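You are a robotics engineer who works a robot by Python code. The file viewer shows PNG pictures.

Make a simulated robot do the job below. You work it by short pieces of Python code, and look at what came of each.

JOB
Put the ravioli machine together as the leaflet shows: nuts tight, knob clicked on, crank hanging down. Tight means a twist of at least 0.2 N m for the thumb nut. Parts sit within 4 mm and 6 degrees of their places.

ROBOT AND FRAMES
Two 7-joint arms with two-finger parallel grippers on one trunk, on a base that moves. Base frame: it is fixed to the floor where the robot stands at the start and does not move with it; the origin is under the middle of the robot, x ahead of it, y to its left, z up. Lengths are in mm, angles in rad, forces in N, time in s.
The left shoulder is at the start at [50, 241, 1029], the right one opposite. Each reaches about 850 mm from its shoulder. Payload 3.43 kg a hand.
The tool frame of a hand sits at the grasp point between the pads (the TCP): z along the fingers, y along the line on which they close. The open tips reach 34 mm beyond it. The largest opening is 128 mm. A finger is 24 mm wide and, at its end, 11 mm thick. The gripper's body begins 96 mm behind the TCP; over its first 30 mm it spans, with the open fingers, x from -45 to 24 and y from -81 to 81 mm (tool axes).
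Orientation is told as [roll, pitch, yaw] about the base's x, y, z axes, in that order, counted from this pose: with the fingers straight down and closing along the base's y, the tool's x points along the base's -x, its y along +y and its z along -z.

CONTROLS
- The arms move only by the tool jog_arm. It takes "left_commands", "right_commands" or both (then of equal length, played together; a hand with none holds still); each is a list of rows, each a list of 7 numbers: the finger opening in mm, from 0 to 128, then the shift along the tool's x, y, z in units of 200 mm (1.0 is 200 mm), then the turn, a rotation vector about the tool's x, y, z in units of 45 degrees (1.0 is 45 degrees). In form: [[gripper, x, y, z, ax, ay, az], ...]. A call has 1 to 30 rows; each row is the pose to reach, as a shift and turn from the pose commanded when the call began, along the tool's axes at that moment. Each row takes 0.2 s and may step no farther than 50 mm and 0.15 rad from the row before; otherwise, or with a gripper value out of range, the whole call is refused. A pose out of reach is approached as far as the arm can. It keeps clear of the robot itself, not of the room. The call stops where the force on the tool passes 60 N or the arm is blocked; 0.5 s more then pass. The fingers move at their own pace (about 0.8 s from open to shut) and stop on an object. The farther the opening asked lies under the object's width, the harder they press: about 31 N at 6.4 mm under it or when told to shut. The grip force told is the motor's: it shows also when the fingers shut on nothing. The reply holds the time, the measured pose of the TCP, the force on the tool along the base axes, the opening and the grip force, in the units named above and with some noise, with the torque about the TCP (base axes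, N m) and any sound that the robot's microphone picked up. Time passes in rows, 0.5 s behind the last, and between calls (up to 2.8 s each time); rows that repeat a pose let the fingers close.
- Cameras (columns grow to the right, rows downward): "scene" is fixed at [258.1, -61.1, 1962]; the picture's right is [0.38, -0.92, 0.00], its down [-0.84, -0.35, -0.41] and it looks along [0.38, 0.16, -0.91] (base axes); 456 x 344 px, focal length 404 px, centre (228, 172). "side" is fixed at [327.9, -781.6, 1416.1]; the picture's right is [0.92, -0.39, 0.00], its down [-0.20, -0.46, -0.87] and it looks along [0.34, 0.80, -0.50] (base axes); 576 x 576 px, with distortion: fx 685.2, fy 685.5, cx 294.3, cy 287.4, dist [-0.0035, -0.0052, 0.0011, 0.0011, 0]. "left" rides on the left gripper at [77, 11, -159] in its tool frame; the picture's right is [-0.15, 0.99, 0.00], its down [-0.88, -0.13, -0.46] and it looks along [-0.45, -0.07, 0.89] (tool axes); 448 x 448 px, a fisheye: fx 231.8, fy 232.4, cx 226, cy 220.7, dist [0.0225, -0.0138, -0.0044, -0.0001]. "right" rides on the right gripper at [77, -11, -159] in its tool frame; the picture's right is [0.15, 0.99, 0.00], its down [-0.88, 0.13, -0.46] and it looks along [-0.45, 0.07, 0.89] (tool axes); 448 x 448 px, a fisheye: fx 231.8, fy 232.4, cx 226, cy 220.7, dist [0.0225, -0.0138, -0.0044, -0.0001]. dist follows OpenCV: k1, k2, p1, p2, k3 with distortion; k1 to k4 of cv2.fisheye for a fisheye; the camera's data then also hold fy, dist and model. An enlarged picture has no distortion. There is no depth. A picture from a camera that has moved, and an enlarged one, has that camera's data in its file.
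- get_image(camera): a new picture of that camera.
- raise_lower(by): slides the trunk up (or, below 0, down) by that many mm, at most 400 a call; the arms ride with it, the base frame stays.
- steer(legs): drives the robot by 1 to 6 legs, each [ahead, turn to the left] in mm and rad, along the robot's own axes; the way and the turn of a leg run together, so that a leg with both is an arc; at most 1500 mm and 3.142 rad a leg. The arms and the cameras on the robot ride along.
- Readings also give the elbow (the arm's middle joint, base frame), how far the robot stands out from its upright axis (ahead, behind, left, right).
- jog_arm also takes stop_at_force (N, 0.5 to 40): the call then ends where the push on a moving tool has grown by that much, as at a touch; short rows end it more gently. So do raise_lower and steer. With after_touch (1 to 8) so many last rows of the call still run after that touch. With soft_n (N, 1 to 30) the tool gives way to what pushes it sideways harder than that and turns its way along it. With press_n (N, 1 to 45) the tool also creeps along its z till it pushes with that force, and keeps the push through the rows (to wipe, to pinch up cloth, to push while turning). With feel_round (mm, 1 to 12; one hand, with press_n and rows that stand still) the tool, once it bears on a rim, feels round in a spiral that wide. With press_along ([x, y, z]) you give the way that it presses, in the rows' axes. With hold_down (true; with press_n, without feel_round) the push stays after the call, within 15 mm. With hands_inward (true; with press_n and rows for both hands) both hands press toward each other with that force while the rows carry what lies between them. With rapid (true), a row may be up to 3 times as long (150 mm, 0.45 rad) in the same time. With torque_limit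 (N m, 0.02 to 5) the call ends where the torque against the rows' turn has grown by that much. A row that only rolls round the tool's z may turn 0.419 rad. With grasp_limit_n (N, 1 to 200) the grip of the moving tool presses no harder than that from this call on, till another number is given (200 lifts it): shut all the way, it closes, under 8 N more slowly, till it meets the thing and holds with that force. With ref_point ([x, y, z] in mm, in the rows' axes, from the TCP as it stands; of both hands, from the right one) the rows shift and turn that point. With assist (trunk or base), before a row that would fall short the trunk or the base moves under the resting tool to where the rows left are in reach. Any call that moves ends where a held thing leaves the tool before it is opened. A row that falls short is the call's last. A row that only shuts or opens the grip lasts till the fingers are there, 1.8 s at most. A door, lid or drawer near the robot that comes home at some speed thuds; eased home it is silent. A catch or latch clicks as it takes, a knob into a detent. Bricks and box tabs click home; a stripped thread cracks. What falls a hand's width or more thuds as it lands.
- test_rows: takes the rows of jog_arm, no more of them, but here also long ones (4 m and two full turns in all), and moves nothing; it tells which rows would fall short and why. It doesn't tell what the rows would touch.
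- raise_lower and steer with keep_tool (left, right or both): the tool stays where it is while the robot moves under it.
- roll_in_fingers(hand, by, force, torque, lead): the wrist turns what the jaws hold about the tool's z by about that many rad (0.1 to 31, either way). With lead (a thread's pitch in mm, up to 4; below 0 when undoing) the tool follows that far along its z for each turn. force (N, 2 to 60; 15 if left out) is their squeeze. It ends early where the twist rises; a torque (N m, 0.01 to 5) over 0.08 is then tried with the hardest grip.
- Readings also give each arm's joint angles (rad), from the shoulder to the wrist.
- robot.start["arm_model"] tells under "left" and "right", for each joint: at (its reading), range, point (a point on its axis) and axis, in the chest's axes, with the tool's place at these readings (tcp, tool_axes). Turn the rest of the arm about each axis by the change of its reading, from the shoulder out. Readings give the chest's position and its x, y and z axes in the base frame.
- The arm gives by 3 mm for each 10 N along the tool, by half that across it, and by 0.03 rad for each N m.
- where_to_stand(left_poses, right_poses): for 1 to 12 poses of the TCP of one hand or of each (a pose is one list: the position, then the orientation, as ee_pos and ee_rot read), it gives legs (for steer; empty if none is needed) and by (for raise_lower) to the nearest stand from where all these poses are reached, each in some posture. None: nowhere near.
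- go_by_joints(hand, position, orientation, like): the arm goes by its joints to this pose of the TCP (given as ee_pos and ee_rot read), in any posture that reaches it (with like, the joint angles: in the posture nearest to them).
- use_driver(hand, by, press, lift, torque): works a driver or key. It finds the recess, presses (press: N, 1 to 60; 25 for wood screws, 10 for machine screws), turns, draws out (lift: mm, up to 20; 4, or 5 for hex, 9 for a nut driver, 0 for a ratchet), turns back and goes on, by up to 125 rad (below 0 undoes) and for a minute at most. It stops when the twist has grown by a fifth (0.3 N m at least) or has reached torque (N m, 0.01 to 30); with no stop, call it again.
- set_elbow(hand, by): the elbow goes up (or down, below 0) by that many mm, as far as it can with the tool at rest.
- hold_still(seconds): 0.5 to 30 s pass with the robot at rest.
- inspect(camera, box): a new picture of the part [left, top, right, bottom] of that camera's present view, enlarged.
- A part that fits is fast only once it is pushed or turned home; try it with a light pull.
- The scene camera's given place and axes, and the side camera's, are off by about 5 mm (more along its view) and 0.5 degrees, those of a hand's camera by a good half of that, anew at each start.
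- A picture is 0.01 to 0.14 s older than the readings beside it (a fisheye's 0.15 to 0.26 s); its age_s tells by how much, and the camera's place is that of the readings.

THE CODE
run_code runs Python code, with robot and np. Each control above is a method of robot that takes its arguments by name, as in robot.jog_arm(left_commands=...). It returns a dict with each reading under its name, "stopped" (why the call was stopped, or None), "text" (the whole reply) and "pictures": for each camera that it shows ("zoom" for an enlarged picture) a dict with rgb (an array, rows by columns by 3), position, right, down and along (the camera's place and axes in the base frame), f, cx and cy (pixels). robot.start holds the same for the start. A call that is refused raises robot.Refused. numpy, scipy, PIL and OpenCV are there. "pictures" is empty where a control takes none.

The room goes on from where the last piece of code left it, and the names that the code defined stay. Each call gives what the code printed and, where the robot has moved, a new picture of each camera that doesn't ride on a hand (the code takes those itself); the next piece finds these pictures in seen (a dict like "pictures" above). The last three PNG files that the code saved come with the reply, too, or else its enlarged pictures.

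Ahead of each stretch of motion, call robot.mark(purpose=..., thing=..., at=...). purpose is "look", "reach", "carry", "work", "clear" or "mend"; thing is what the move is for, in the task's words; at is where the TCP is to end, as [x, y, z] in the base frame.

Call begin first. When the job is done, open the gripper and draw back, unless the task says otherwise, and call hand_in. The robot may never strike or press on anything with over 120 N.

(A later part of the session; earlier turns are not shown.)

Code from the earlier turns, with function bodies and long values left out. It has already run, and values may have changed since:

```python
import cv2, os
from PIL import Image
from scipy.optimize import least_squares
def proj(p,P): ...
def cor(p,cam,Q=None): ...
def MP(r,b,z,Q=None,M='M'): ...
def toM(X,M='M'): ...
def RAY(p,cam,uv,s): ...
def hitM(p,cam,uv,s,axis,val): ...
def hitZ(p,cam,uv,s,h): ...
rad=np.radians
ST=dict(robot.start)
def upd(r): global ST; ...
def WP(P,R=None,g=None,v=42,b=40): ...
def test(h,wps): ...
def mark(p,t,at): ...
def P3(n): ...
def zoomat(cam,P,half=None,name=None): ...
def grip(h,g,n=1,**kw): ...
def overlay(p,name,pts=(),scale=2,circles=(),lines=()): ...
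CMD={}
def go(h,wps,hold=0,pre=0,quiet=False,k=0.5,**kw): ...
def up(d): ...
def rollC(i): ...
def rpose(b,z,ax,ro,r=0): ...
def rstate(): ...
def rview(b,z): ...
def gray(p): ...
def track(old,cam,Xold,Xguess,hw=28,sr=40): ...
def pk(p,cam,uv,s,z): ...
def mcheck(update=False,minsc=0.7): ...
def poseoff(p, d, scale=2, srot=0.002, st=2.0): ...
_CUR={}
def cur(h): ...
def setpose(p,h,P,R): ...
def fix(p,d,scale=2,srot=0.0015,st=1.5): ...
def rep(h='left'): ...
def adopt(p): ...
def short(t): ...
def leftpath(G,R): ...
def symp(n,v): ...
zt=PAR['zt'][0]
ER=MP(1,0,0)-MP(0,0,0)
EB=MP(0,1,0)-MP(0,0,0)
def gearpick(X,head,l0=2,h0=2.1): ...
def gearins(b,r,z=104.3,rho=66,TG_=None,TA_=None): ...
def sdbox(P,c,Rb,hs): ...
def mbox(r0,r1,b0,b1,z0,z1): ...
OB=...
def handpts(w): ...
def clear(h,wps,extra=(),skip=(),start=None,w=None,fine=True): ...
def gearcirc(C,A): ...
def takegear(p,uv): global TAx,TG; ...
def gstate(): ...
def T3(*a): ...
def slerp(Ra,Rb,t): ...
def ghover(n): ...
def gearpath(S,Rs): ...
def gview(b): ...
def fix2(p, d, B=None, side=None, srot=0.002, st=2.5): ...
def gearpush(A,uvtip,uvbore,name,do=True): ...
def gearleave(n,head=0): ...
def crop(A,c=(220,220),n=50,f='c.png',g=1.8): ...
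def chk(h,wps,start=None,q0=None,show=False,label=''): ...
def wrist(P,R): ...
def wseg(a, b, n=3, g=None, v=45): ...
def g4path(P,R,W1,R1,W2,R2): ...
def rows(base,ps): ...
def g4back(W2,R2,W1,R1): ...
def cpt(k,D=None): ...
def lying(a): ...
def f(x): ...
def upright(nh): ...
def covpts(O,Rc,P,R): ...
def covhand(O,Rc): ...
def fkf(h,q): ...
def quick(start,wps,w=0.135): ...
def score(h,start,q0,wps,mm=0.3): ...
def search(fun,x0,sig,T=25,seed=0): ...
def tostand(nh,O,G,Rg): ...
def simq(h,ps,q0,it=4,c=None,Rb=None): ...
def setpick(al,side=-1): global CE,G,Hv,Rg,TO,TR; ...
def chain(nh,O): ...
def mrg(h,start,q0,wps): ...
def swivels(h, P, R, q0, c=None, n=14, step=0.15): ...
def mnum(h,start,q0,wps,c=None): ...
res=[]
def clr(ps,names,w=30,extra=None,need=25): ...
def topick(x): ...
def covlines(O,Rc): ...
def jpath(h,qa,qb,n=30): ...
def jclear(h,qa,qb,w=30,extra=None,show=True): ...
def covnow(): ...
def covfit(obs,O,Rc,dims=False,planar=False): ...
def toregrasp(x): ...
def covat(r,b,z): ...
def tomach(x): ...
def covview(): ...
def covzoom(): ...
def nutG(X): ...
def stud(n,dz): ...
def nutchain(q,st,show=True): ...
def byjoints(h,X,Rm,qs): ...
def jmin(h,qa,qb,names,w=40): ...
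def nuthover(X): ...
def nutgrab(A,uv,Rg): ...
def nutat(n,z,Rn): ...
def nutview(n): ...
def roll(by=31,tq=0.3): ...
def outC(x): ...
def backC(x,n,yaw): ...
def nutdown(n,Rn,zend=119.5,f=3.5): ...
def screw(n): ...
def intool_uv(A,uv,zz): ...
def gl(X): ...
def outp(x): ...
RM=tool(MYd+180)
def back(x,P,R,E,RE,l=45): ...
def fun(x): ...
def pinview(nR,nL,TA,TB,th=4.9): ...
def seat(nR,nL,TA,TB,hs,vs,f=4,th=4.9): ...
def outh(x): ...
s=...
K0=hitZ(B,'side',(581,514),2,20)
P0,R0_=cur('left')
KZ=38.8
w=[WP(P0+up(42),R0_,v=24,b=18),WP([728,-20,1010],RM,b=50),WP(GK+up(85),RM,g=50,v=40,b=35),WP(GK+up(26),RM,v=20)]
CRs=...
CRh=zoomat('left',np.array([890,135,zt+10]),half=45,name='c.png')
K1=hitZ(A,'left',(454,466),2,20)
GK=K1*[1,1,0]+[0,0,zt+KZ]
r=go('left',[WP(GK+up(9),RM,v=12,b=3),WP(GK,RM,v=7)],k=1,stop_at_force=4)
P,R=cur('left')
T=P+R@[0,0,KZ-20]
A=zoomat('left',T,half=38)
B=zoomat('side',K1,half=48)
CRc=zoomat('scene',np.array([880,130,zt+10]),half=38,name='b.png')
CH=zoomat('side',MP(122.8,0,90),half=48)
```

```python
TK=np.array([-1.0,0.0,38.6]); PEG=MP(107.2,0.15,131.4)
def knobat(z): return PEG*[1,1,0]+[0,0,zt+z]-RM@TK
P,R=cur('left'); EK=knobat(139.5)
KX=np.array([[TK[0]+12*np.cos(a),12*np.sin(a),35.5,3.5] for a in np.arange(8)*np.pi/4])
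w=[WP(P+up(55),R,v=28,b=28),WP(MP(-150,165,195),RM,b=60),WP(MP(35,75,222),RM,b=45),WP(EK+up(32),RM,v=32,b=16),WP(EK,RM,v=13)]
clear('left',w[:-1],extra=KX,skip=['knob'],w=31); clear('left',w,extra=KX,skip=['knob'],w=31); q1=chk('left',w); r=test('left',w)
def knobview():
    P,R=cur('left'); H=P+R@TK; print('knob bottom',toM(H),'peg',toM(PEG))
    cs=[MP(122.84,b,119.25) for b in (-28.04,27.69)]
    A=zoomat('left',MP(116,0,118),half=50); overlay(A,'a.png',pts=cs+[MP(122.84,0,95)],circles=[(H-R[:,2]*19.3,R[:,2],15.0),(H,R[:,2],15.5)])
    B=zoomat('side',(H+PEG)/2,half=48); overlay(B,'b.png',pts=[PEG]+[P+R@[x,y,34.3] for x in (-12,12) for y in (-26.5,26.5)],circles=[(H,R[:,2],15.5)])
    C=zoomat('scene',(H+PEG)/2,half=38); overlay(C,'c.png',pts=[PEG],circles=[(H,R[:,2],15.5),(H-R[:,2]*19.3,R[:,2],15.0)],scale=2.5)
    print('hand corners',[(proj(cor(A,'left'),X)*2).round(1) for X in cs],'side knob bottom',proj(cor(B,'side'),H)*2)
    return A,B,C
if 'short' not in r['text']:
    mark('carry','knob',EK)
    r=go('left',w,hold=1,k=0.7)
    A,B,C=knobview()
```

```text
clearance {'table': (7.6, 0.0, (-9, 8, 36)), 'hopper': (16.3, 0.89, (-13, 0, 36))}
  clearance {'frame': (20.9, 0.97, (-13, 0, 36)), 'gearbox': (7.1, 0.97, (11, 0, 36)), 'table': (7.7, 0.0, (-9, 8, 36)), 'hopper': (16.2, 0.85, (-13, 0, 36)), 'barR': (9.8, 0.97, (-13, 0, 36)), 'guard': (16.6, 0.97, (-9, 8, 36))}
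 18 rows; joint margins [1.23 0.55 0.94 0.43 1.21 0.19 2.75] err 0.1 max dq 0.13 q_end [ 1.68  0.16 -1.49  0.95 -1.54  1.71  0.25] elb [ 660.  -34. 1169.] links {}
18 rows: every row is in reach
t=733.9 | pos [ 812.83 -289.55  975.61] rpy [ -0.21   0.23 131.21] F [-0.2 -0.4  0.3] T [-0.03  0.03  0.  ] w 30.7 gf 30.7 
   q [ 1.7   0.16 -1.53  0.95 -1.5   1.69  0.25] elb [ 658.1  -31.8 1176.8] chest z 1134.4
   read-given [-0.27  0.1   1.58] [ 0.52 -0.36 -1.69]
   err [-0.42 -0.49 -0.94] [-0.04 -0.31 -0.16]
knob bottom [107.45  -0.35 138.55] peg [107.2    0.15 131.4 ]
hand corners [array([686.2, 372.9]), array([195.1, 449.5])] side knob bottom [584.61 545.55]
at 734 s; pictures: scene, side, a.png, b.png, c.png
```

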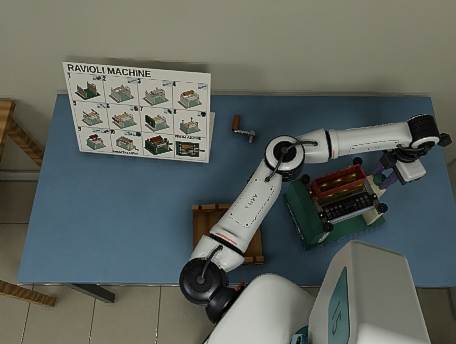

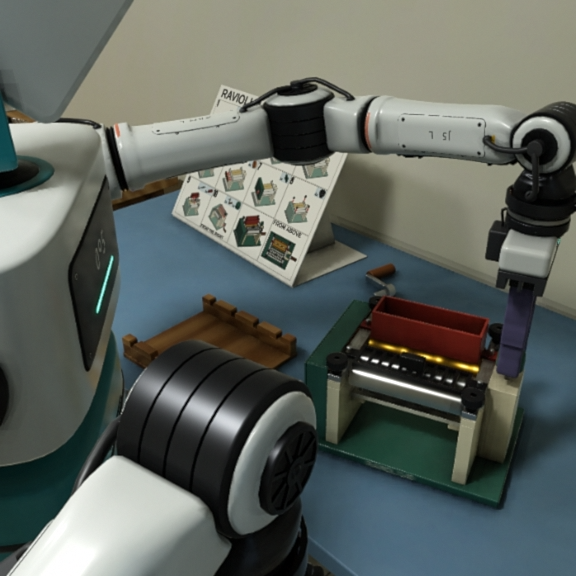

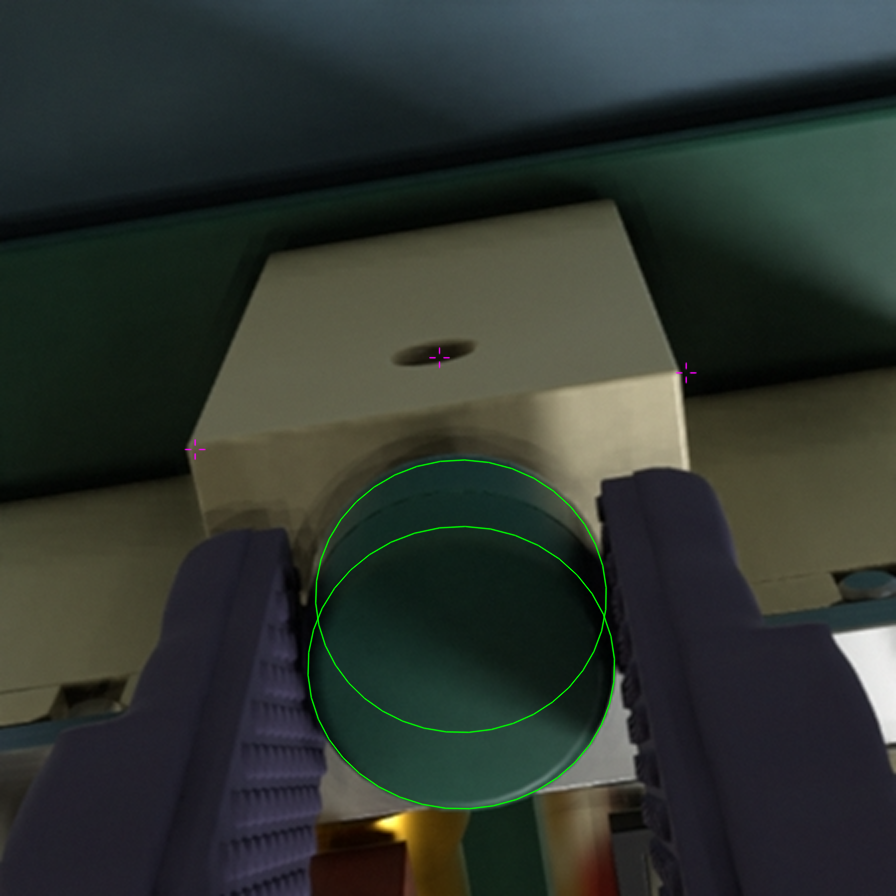

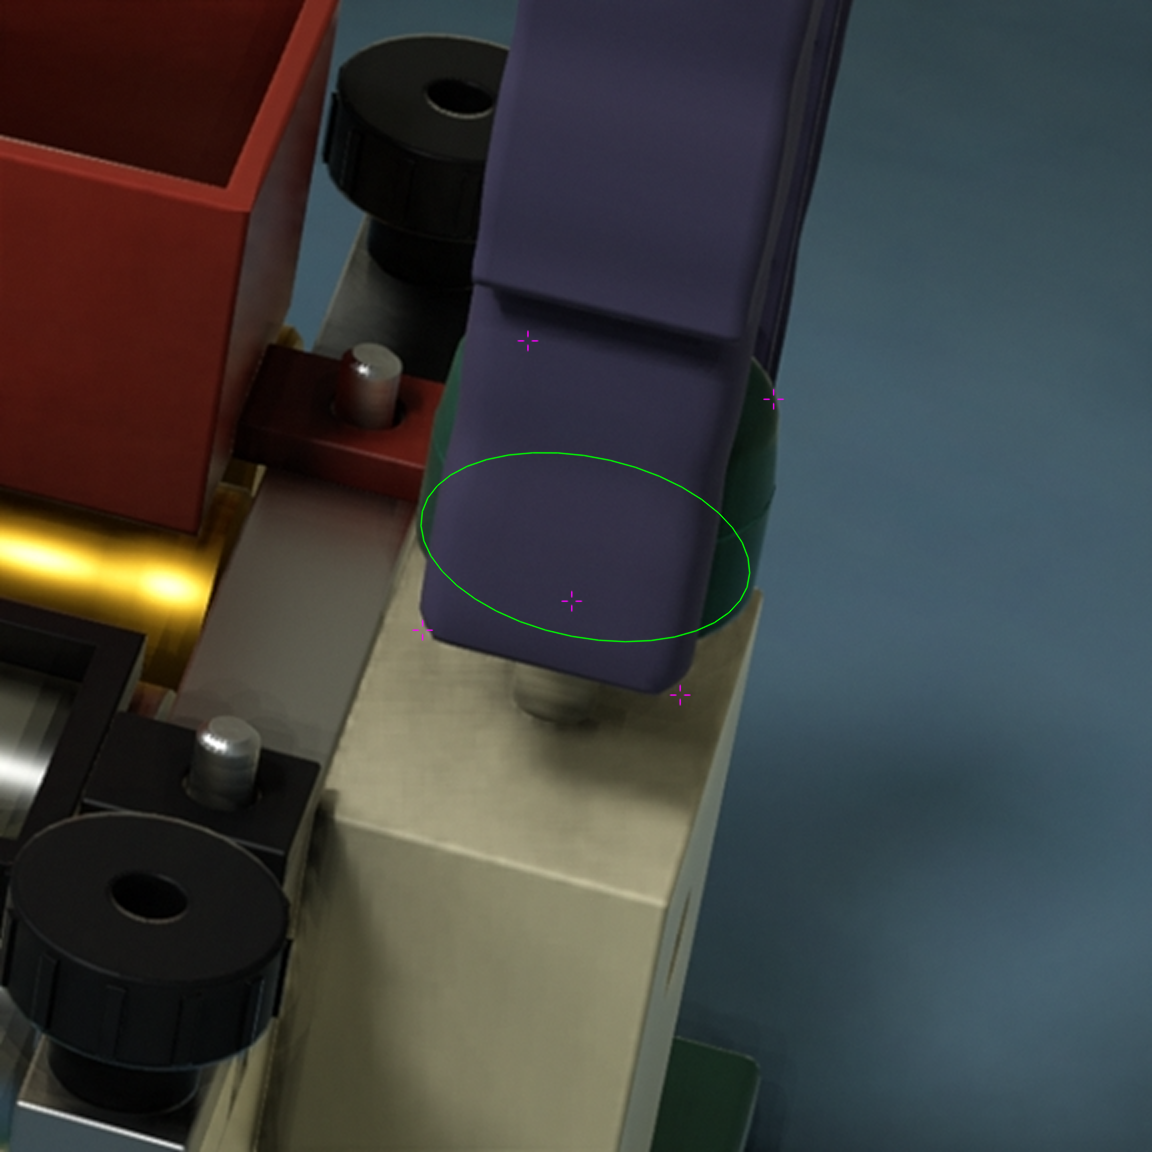

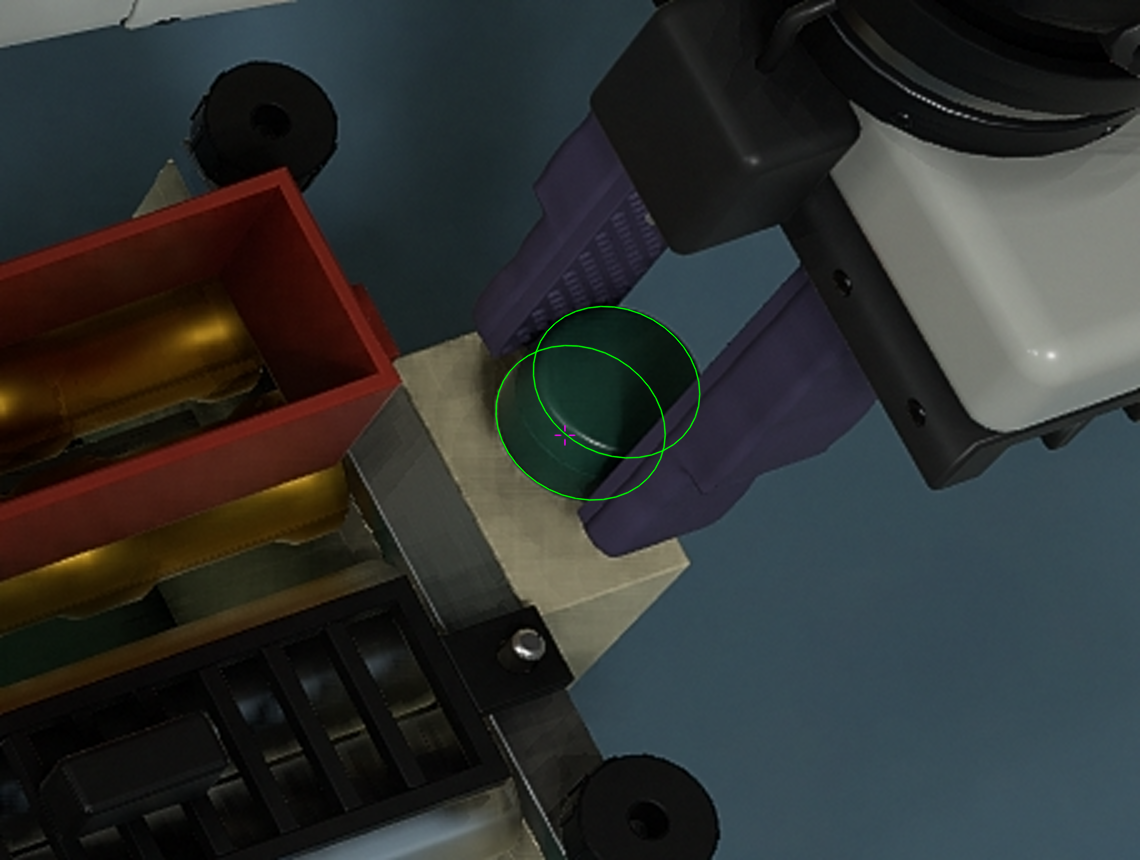

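```python
fix2(A,[(MP(122.84,-28.04,119.25),(680,371)),(MP(122.84,27.69,119.25),(187,447)),(MP(122.84,-28.04,12.13),(612,199)),(MP(122.84,27.69,12.13),(270,254))],B,[(TK,(585.5,546))],st=1.2)
P,R=cur('left'); print(toM(P+R@TK))
print('hole (hand)',hitM(A,'left',(433,353),2,0,122.84),hitM(A,'left',(391,361),2,0,122.84),hitM(A,'left',(475,344),2,0,122.84))
print('hole (side)',hitM(CH,'side',(584,543),2,1,-0.1),hitM(B,'side',(678,940),2,1,-0.1))
print('bottom corners',hitM(A,'left',(612,199),2,0,122.84),hitM(A,'left',(270,254),2,0,122.84))
A2=zoomat('left',MP(122.84,0,95),half=38); overlay(A2,'a.png',pts=[MP(122.84,b,119.25) for b in (-28.04,27.69)],circles=[(MP(122.84,-0.1,94),ER,5.5)])
im=cv2.resize(CH['rgb'][210:330,260:320],None,fx=8,fy=8,interpolation=cv2.INTER_CUBIC); im=np.clip((im.astype(float)-30)*2.2,0,255).astype(np.uint8); Image.fromarray(im).save('b.png')
```

```text
pose fixed by (M) [-0.07 -0.72  0.5 ] rot [0.35 2.57 0.68] res [-1.68  0.37  1.24  0.83  0.31  0.16  1.13  0.75 -2.28 -0.47]
[107.3   -1.14 139.05]
hole (hand) [122.84  -0.05  93.52] [122.84   5.21  94.2 ] [122.84  -5.33  92.33]
hole (side) [123.26  -0.1   95.04] [123.15  -0.1   94.78]
bottom corners [122.84 -28.    11.96] [122.84  27.95  11.33]
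at 734 s; pictures: a.png, b.png
```

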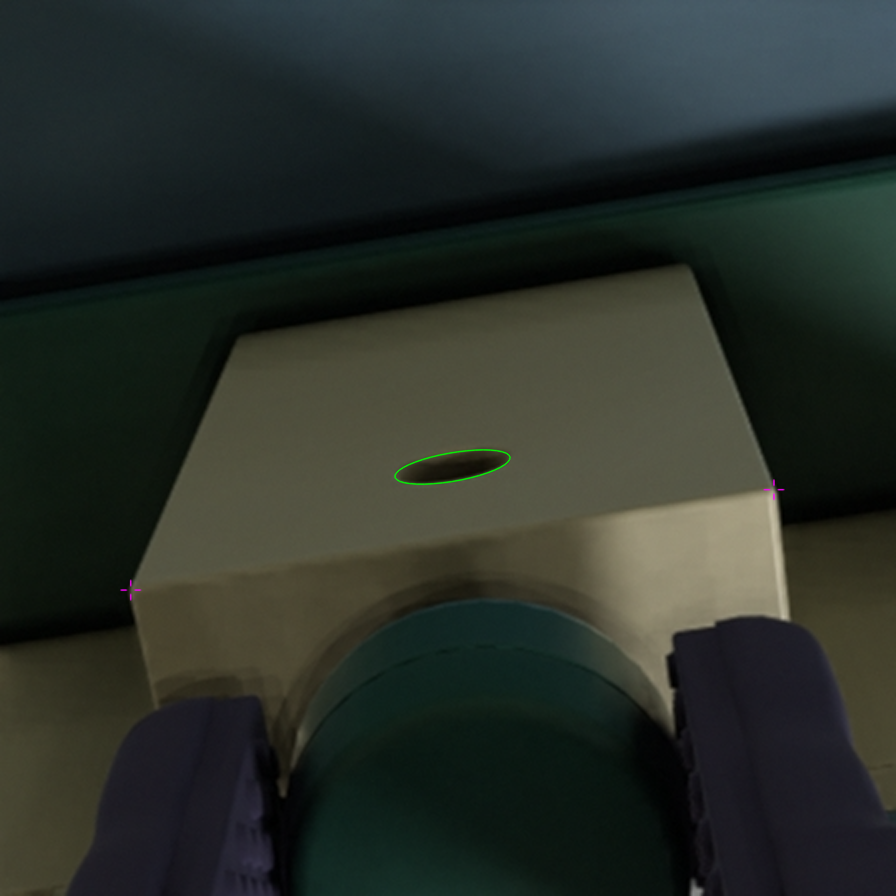

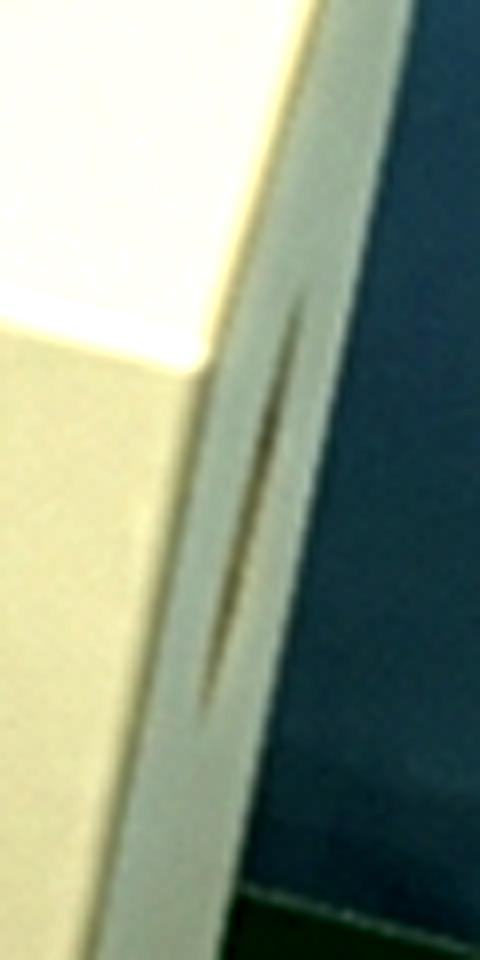

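```python
print('hole (side)',hitM(CH,'side',(582.8,546.8),2,1,0.0))
P,R=cur('left'); _CUR[('left',ST['time'])]=(P+0.35*EB,R)
mark('work','knob (press it on the peg)',knobat(119.5))
r=go('left',[WP(knobat(135),RM,v=4,b=0),WP(knobat(127),RM,v=4,b=0),WP(knobat(118.5),RM,v=3)],k=1,stop_at_force=4); CMD.clear()
P,R=cur('left'); print('knob bottom',toM(P+R@TK)); print([l for l in r['text'].split('\n') if 'sound' in l or 'click' in l or 'hear' in l])
B=zoomat('side',PEG,half=48); overlay(B,'b.png',pts=[PEG],circles=[(P+R@TK,R[:,2],15.5)])
```

```text
hole (side) [123.21   0.    94.47]
t=736.1 | pos [ 813.26 -288.85  956.41] rpy [ -0.2    0.27 131.22] F [ 0.   1.4 -0.3] T [ 0.   -0.08 -0.01] w 30.7 gf 30.7 
   q [ 1.67  0.18 -1.54  0.97 -1.52  1.66  0.26] elb [ 661.6  -28.4 1162.8] chest z 1134.3
   > heard: snap
   > stopped in row 7 (left hand): the force on the tool changed by as much as was asked; the commanded pose now lies on the row's line, as far along as the tool got
   read-given [ 0.48 -0.49  0.37] [-0.99 -1.86 -1.99]
   err [0.   0.2  0.86] [-0.07 -0.33 -0.15]
knob bottom [107.23   0.42 119.36]
['heard: snap']
at 736 s; pictures: scene, side, b.png
```

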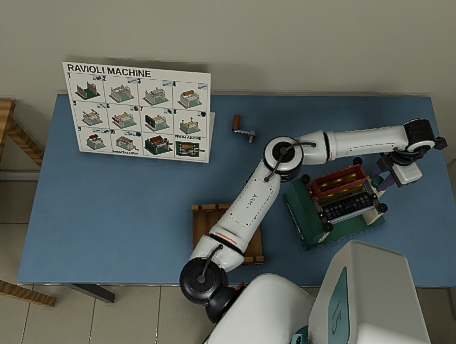

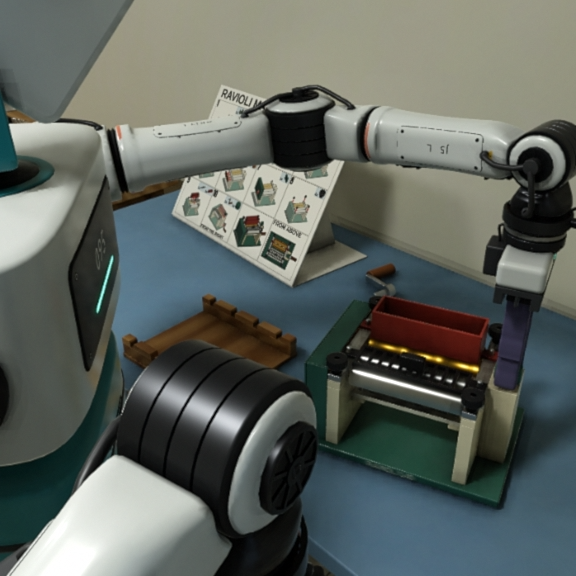

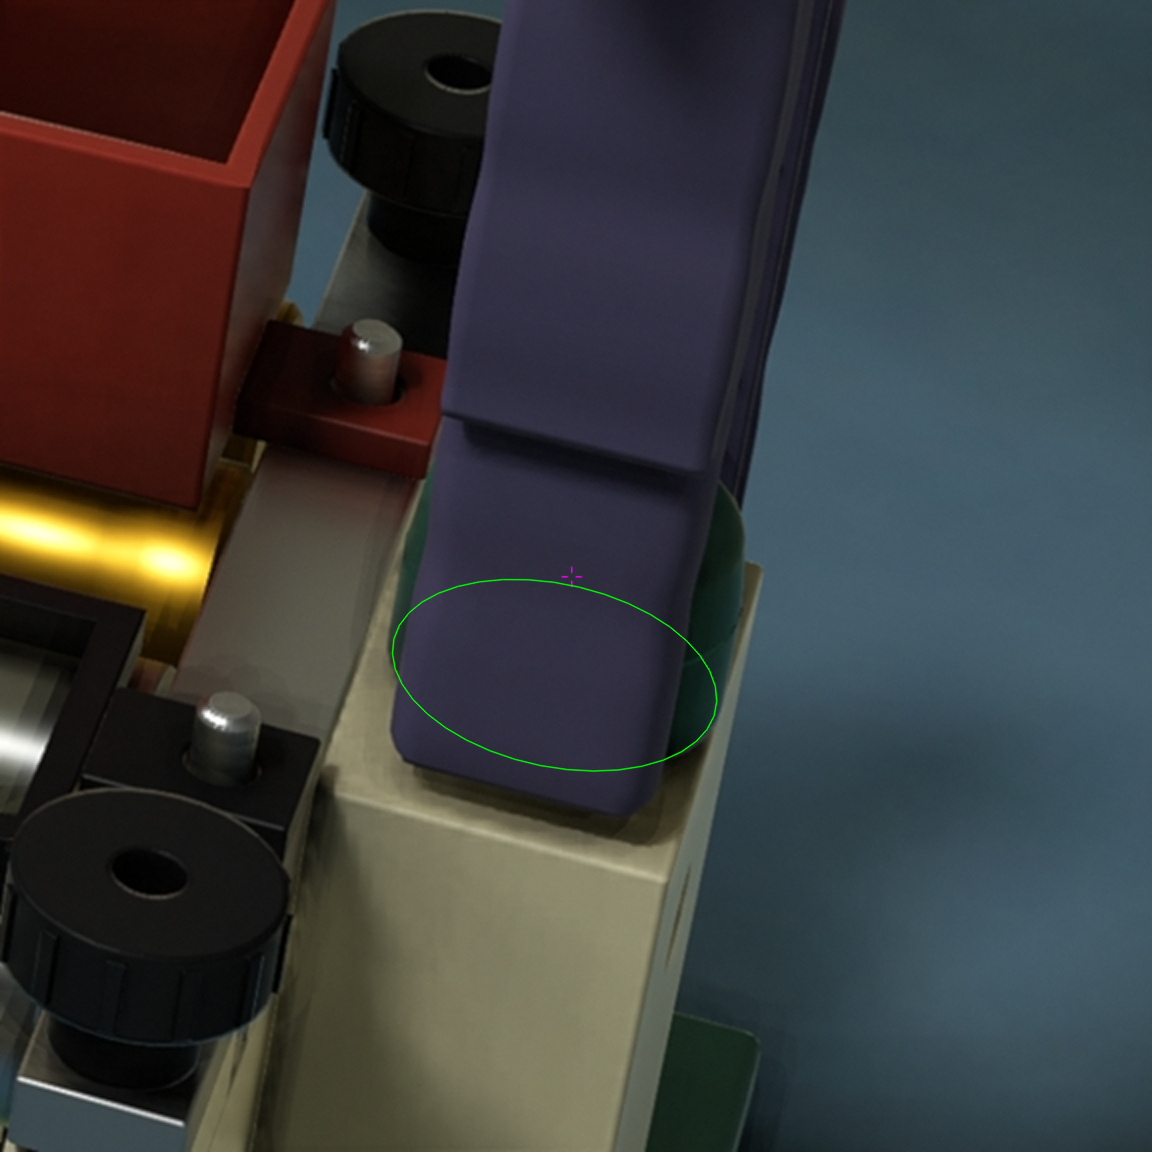

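```python
mark('work','knob (light pull to check it)',knobat(120.5))
P0,_=cur('left')
r=upd(robot.jog_arm(left_commands=[[20,0,0,-0.35*i/200,0,0,0] for i in (1,2,3,4,5,5,5)],stop_at_force=3)); CMD.clear(); rep('left')
P,R=cur('left'); print('knob bottom',toM(P+R@TK), P-P0); print(r['text'])
B=zoomat('side',PEG,half=48); overlay(B,'b.png',pts=[PEG],circles=[(P0+R@TK,R[:,2],15.5)])
```

```text
t=737.7 | pos [ 813.34 -288.96  957.02] rpy [  0.12  -0.39 131.21] F [-0.7 -0.8 -1.4] T [ 0.03 -0.05  0.  ] w 30.7 gf 31.6 
   q [ 1.67  0.16 -1.54  0.95 -1.51  1.67  0.24] elb [ 660.1  -36.4 1163.7] chest z 1134.4
   > stopped in row 5 (left hand): the force on the tool changed by as much as was asked; the commanded pose now lies on the row's line, as far along as the tool got
   read-given [ 0.93 -0.49 -0.84] [ 2.6  -0.04 -1.57]
knob bottom [106.91   0.2  119.97] [ 0.08 -0.1   0.61]
time: 737.7
left_ee_pos: [815.5, -289.1, 956.8]
left_ee_rot: [0.001, -0.008, 2.289]
left_contact_force: [-0.7, -0.8, -1.4]
left_wrist_torque: [0.03, -0.05, 0.0]
left_width: 30.7
left_grasp_force: 31.6
left_joint angles: [1.67, 0.164, -1.545, 0.948, -1.513, 1.669, 0.243]
left_elbow: [660.1, -36.4, 1163.7]
right_ee_pos: [378.9, -589.1, 1000.5]
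right_ee_rot: [0.0, -0.002, -0.303]
right_contact_force: [-0.3, 0.7, 0.0]
right_wrist_torque: [-0.01, -0.05, -0.03]
right_width: 60.2
right_grasp_force: 0.0
right_joint angles: [2.391, 1.599, -1.925, 2.426, -1.222, 1.885, -2.253]
right_elbow: [131.6, -730.1, 1134.7]
left joints allow a turn about the tool's z of: [3.142, -2.793]
trunk travel left (down, up): [-305.0, 96.0]
robot x, y, heading: [238.3, -189.8, -0.305]
stands out: [665.0, 280.0, 336.0, 614.0]
chest position: [237.6, -185.9, 1134.4]
chest axes: [[0.9538, -0.3003, 0.0], [0.3003, 0.9538, 0.0], [0.0, 0.0, 1.0]]
stopped in row 5 (left hand): the force on the tool changed by as much as was asked; the commanded pose now lies on the row's line, as far along as the tool got
at 738 s; pictures: scene, side, b.png
```

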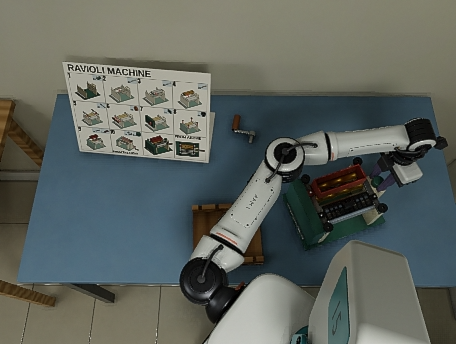

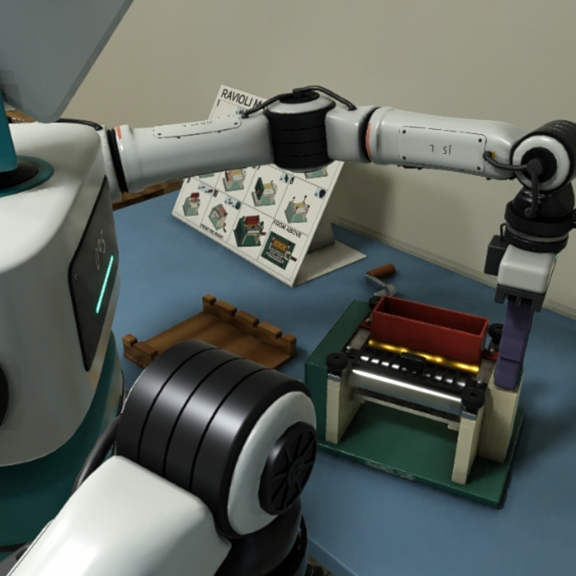

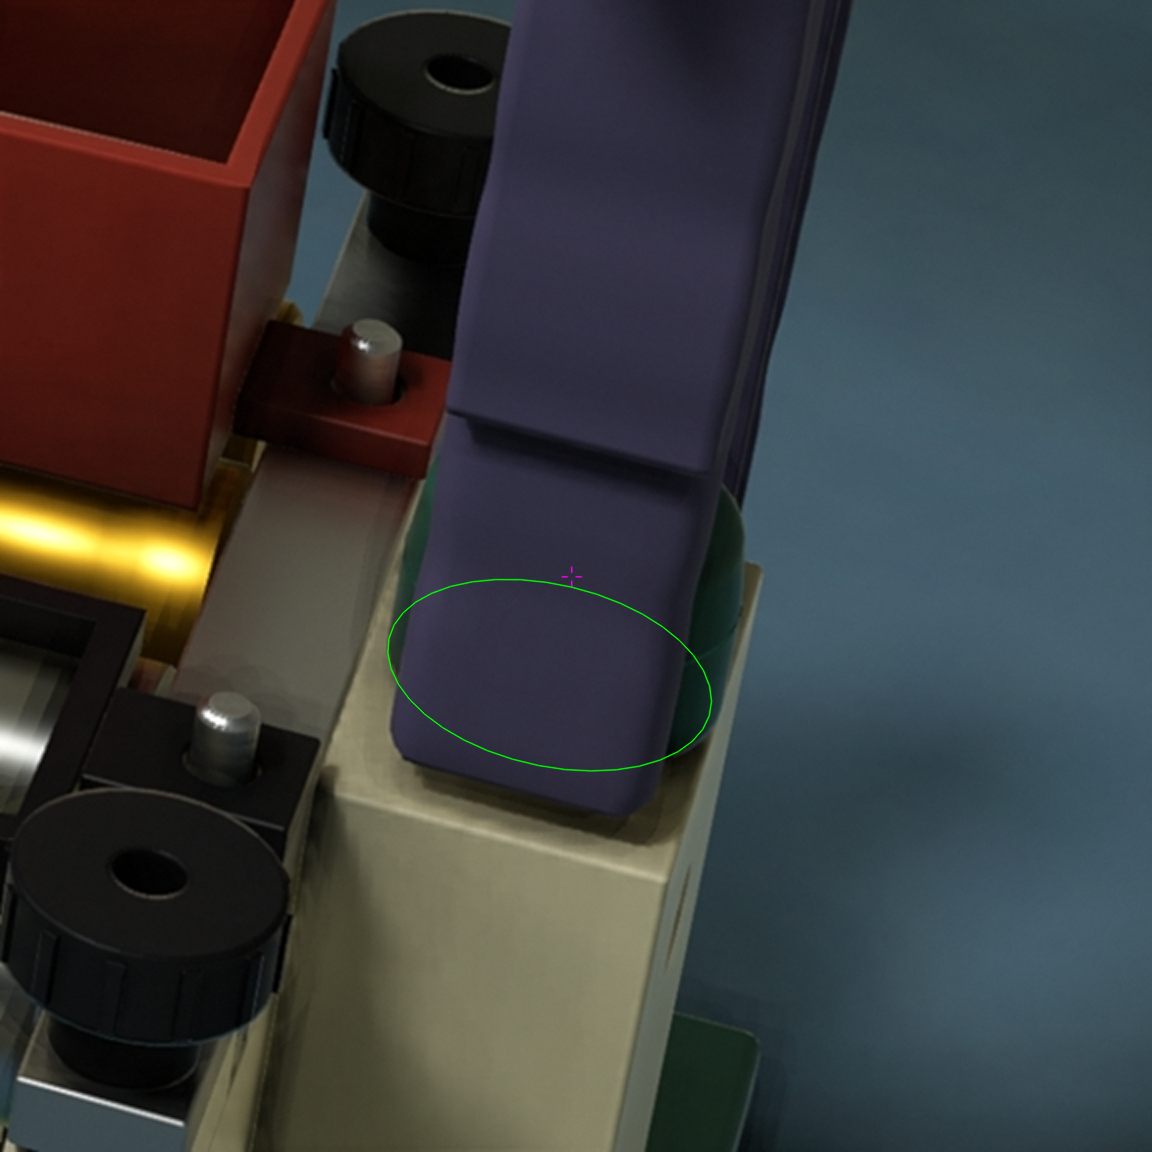

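```python
tipw=T3((CRc,'scene',(649,550),2.5),(CRh,'left',(712,657),2),(CRs,'side',(535,672),2)); print('tip',tipw,tipw[2]-zt)
c1=T3((CRc,'scene',(403,381),2.5),(CRh,'left',(605,827),2),(CRs,'side',(431,431),2)); print('arm end top, shaft side',c1,c1[2]-zt)
c2=T3((CRc,'scene',(406,354),2.5),(CRh,'left',(582,822),2),(CRs,'side',(466,418),2)); print('arm end top, handle side',c2,c2[2]-zt)
c3=T3((CRc,'scene',(401,407),2.5),(CRh,'left',(633,827),2),(CRs,'side',(428,492),2)); print('arm end bottom, shaft side',c3,c3[2]-zt)
c4=T3((CRc,'scene',(630,414),2.5),(CRh,'left',(591,641),2),(CRs,'side',(648,562),2)); print('arm at hub top, shaft side',c4,c4[2]-zt)
print(np.degrees(np.arctan2(*(c1-c4)[[1,0]])))
L1=zoomat('scene',np.array([889,245,1063]),half=38); overlay(L1,'a.png',pts=[np.array([889,245,1063.])],scale=2.5)
L2=zoomat('side',np.array([850,235,930]),half=130); overlay(L2,'b.png',pts=[np.array([889,245,1063.]),np.array([744,202,804.])],scale=2)
```

```text
tri res ([0.09526990486166613, 0.08080472652217814, 0.1090335257955505],)
tip [858.45 103.   810.95] 12.495247038016942
  tri res ([0.3822970176685421, 0.542500729426316, 0.1866865494883379],)
arm end top, shaft side [875.96 167.42 814.83] 16.37188440951354
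  tri res ([0.7161325762150538, 0.8871041999666328, 0.3199275526221662],)
arm end top, handle side [882.98 169.67 814.43] 15.972328611673447
  tri res ([0.5304864146940466, 0.3429417083045169, 0.19241555416675535],)
arm end bottom, shaft side [875.67 167.11 804.16] 5.709278408649766
  tri res ([0.1145619076419328, 0.4643053877682993, 0.5672143866225552],)
arm at hub top, shaft side [885.84 117.88 815.71] 17.250857273328847
101.28319432665367
at 738 s; pictures: a.png, b.png
```

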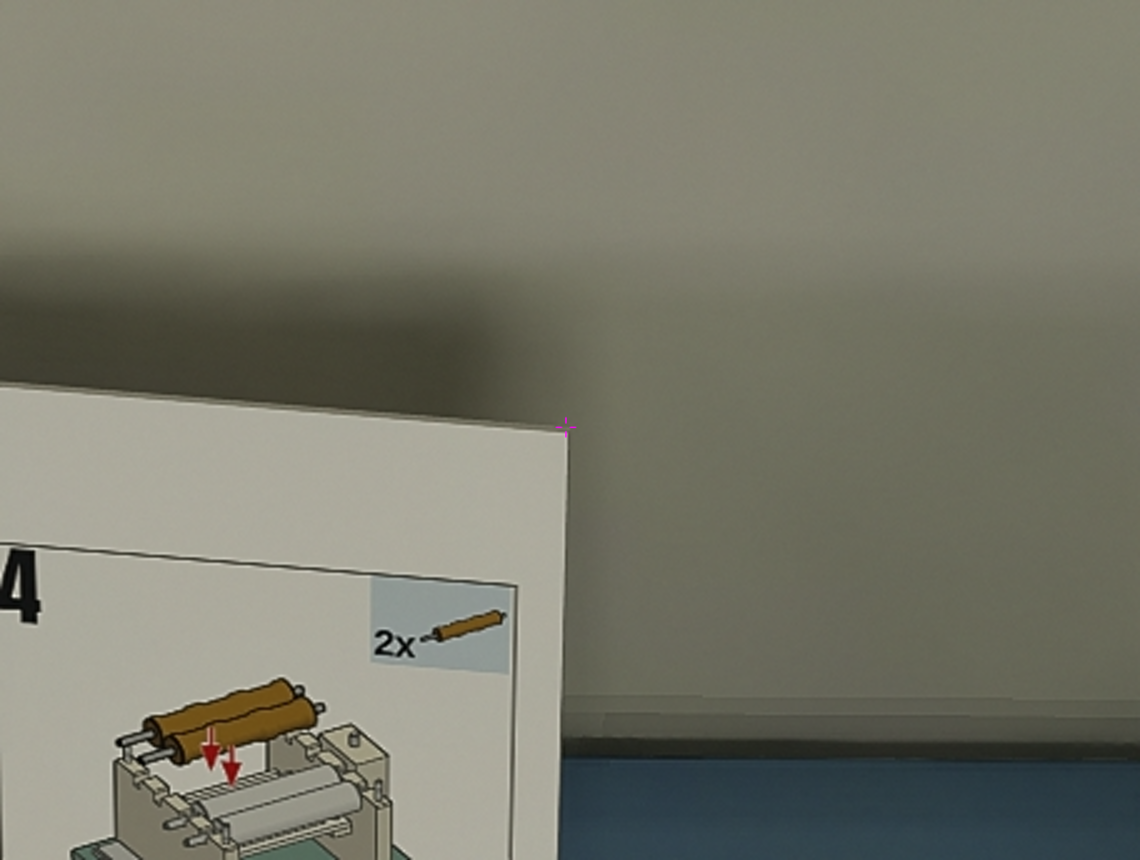

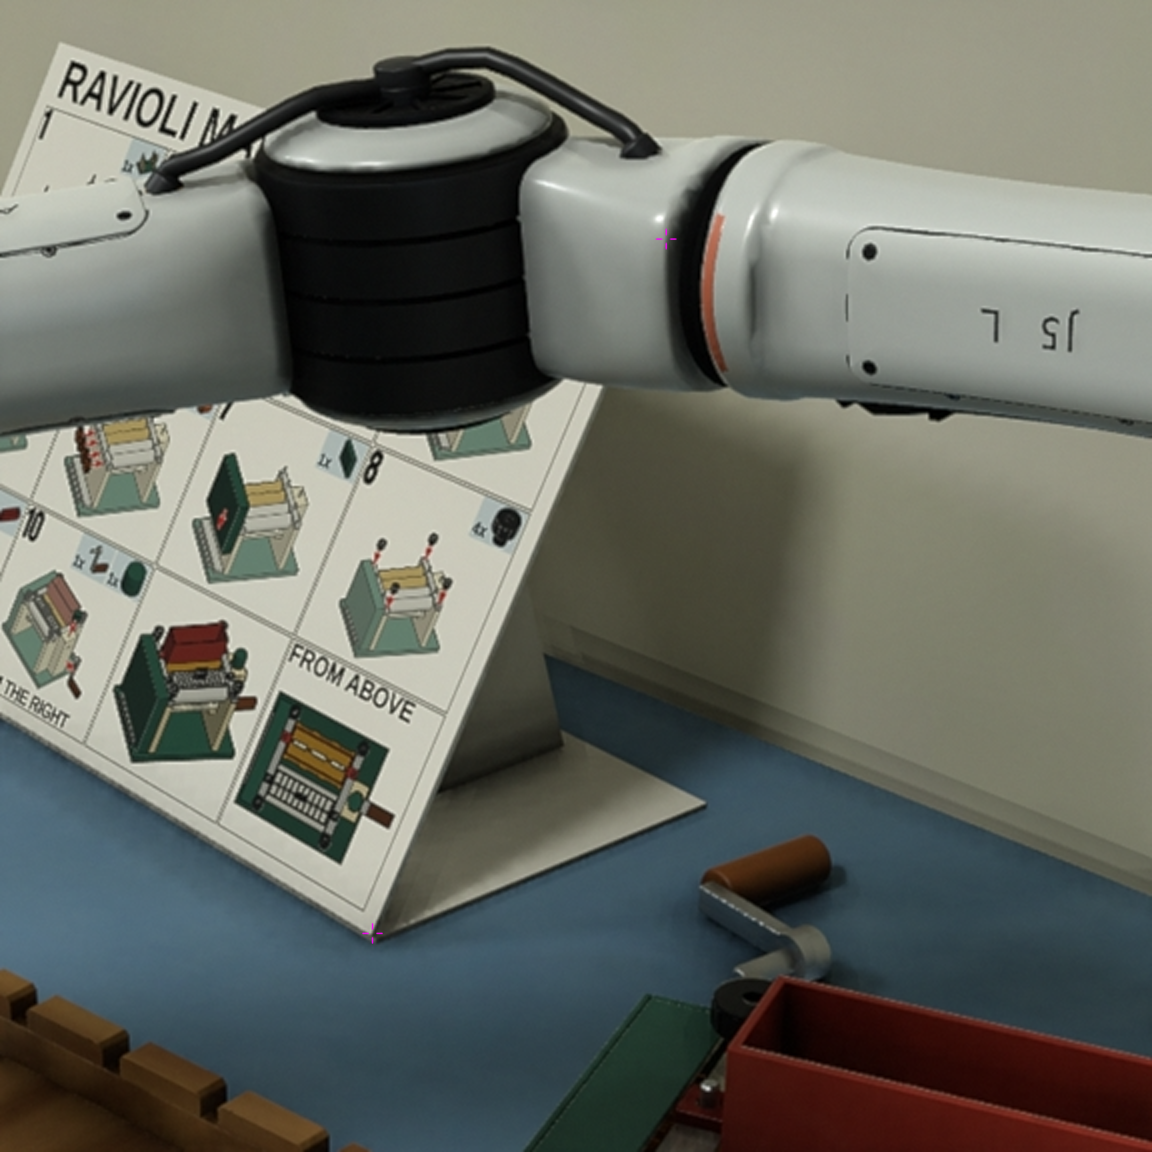

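```python
CK=dict(sh=26.,rs=5.,hl=14.,rh=12.,L=56.,h0=11.5,h1=66.,rg=11.)
def crankframe(tipw,hd,slope=-1.0):
    u=np.array([np.cos(rad(hd)),np.sin(rad(hd)),0]); a=np.array([np.cos(rad(hd-90))*np.cos(rad(slope)),np.sin(rad(hd-90))*np.cos(rad(slope)),np.sin(rad(slope))])
    return tipw-u*CK['sh'],u,a
def crankgeo(O,u,a):
    n=np.cross(a,u); c=CK; H=O+a*c['L']
    cir=[(O+u*(c['sh']-1),u,c['rs']),(O,u,c['rs']),(O,u,c['rh']),(O-u*c['hl'],u,c['rh']),(H-u*c['h0'],u,c['rg']),(H-u*c['h1'],u,c['rg'])]
    ln=[[O-u*x+a*y+n*5.3 for x,y in ((3.8,10.7),(3.8,60),(11.2,60),(11.2,10.7))]]
    return cir,ln
def crankshow(O,u,a,pics,name='a.png',half=330):
    cir,ln=crankgeo(O,u,a); ims=[]
    for p in pics:
        s=2.5 if p['cam']=='scene' else 2; overlay(p,'t.png',pts=[O+u*CK['sh']],circles=cir,lines=ln,scale=s); im=np.array(Image.open('t.png'))
        c=(proj(cor(p,p['cam']),O+a*25-u*18)*s).astype(int); im=np.pad(im,((half,half),(half,half),(0,0))); ims.append(im[c[1]:c[1]+2*half,c[0]:c[0]+2*half])
    import os; os.remove('t.png')
    for i,im in enumerate(ims): Image.fromarray(cv2.resize(im,None,fx=1.6,fy=1.6,interpolation=cv2.INTER_CUBIC)).save('abc'[i]+'.png')
O,u,a=crankframe(np.array([858.45,103.0,zt+12.1]),191.3); crankshow(O,u,a,[CRc,CRs,CRh],half=260)
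```

```text
at 738 s; pictures: a.png, b.png, c.png
```

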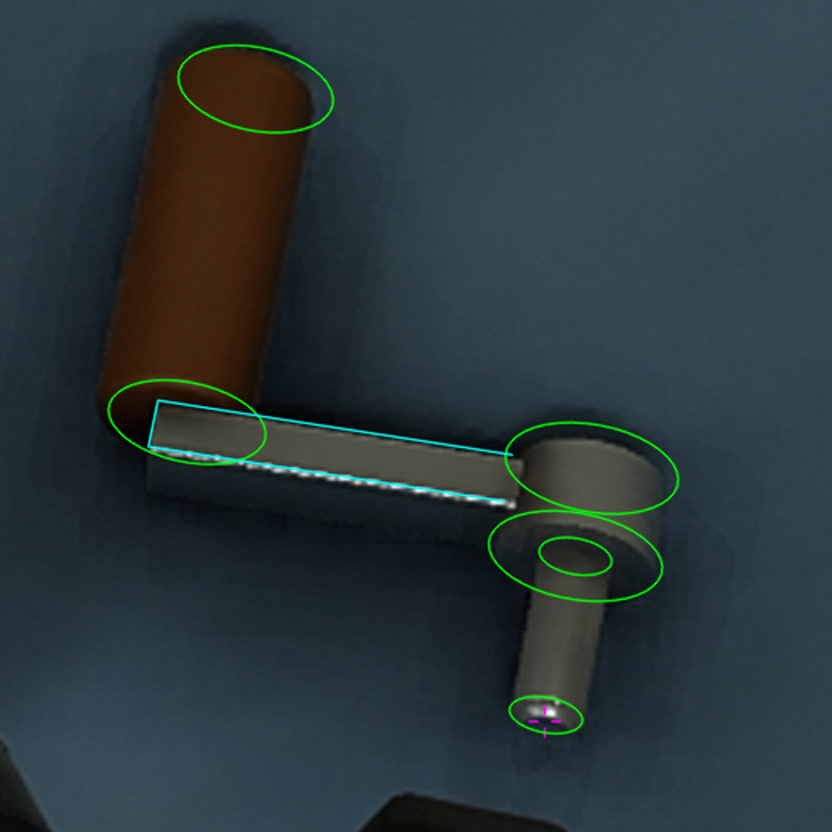

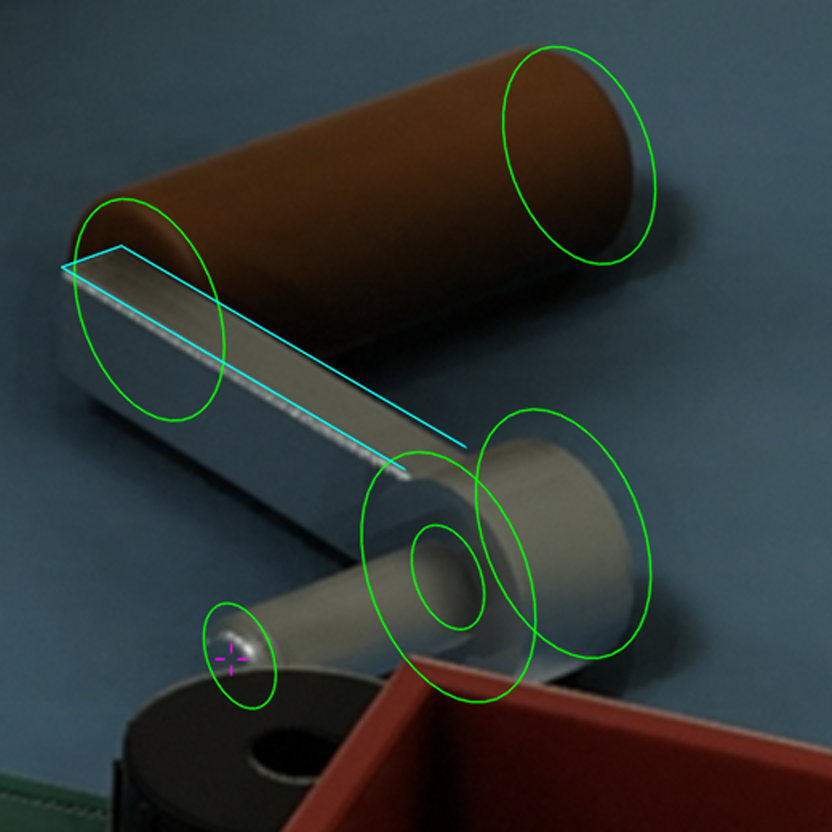

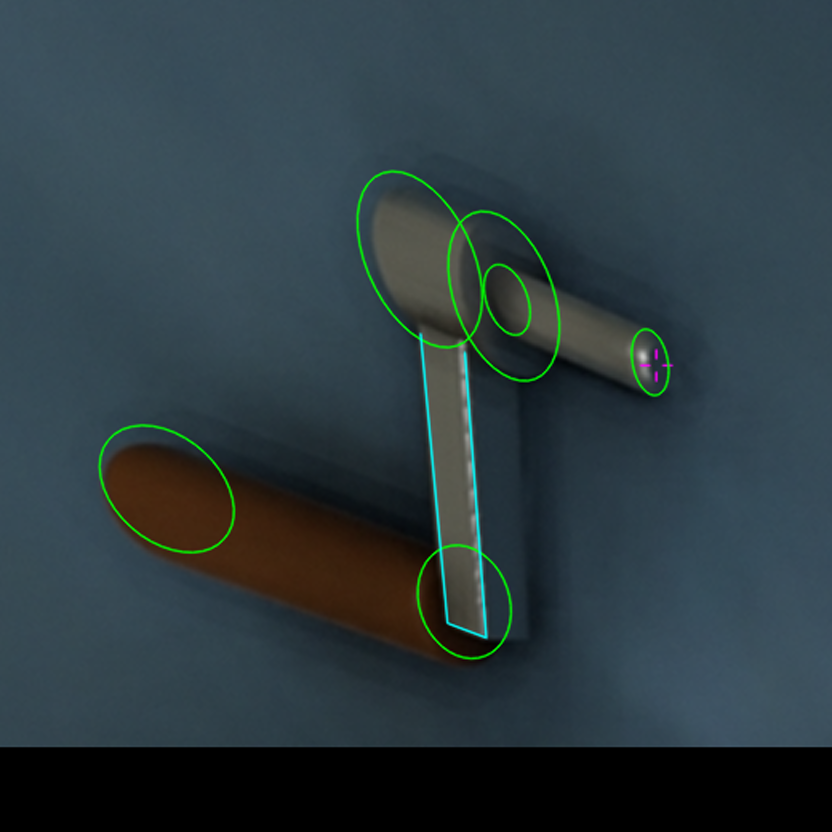

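```python
pics=[CRc,CRs,CRh]; cc=[(proj(cor(p,p['cam']),O+a*25-u*18)*(2.5 if p['cam']=='scene' else 2)).astype(int) for p in pics]
def ray(i,p): 
    pic=pics[i]; o,d=RAY(pic,pic['cam'],cc[i]-260+np.array(p)/1.6,2.5 if i==0 else 2); return o,d/np.linalg.norm(d)
SIL=[(0,'g',p) for p in ((160,85),(98,392),(311,130),(259,398))]+[(0,'s',p) for p in ((531,595),(514,700),(608,590),(587,712))]+[(0,'h',p) for p in ((666,490),(659,560))]\
   +[(1,'g',p) for p in ((130,188),(520,48))]+[(1,'s',p) for p in ((250,608),(410,547))]+[(1,'h',(515,439))]\
   +[(2,'g',p) for p in ((170,446),(420,539),(165,561),(450,660))]+[(2,'s',p) for p in ((530,276),(640,328),(520,338),(635,391))]+[(2,'h',p) for p in ((405,196),(475,228))]
RS=[(ray(i,p),k,i) for i,k,p in SIL]; O0=O.copy(); u0=u.copy()
def model(x):
    hd,L,rg,rs,rh,dy=x[:6]; uu=np.array([np.cos(rad(hd)),np.sin(rad(hd)),0]); ah=np.array([np.cos(rad(hd-90)),np.sin(rad(hd-90)),0])
    Oo=O0*[1,1,0]+ah*dy+[0,0,zt+rh]; aa=ah*np.sqrt(1-((rg-rh)/L)**2)+np.array([0,0,(rg-rh)/L]); return Oo,uu,aa
def res(x):
    Oo,uu,aa=model(x); out=[]
    for (o,d),k,i in RS:
        n=np.cross(d,uu); n/=np.linalg.norm(n); c=Oo+aa*x[1] if k=='g' else Oo; oo=o+(x[6:9] if i==2 else 0)
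        out.append(abs((oo-c)@n)-dict(g=x[2],s=x[3],h=x[4])[k])
    return np.concatenate([np.array(out)/0.2,x[6:9]/1.0])
s=least_squares(res,[192,56,11,5,11,0,0,0,0]); print(s.x,s.fun.round(1))
O,u,a=model(s.x); CK.update(L=s.x[1],rg=s.x[2],rs=s.x[3],rh=s.x[4],h1=65.3,hl=13.5); crankshow(O,u,a,pics,half=260); print(O,u,a,CK)
```

```text
Traceback (most recent call last):
  File "code221", line 7, in <module>
    RS=[(ray(i,p),k,i) for i,k,p in SIL]; O0=O.copy(); u0=u.copy()
         ~~~^^^^^
  File "code221", line 3, in ray
    pic=pics[i]; o,d=RAY(pic,pic['cam'],cc[i]-260+np.array(p)/1.6,2.5 if i==0 else 2); return o,d/np.linalg.norm(d)
                     ~~~^^^^^^^^^^^^^^^^^^^^^^^^^^^^^^^^^^^^^^^^^^^^^^^^^^^^^^^^^^^^^
  File "code19", line 4, in RAY
    def RAY(p,cam,uv,s): return ray(cor(p,cam),np.array(uv,float)/s)
                                ~~~^^^^^^^^^^^^^^^^^^^^^^^^^^^^^^^^^
  File "code221", line 3, in ray
    pic=pics[i]; o,d=RAY(pic,pic['cam'],cc[i]-260+np.array(p)/1.6,2.5 if i==0 else 2); return o,d/np.linalg.norm(d)
        ~~~~^^^
TypeError: list indices must be integers or slices, not dict
at 738 s; pictures: none, as the robot has not moved
```

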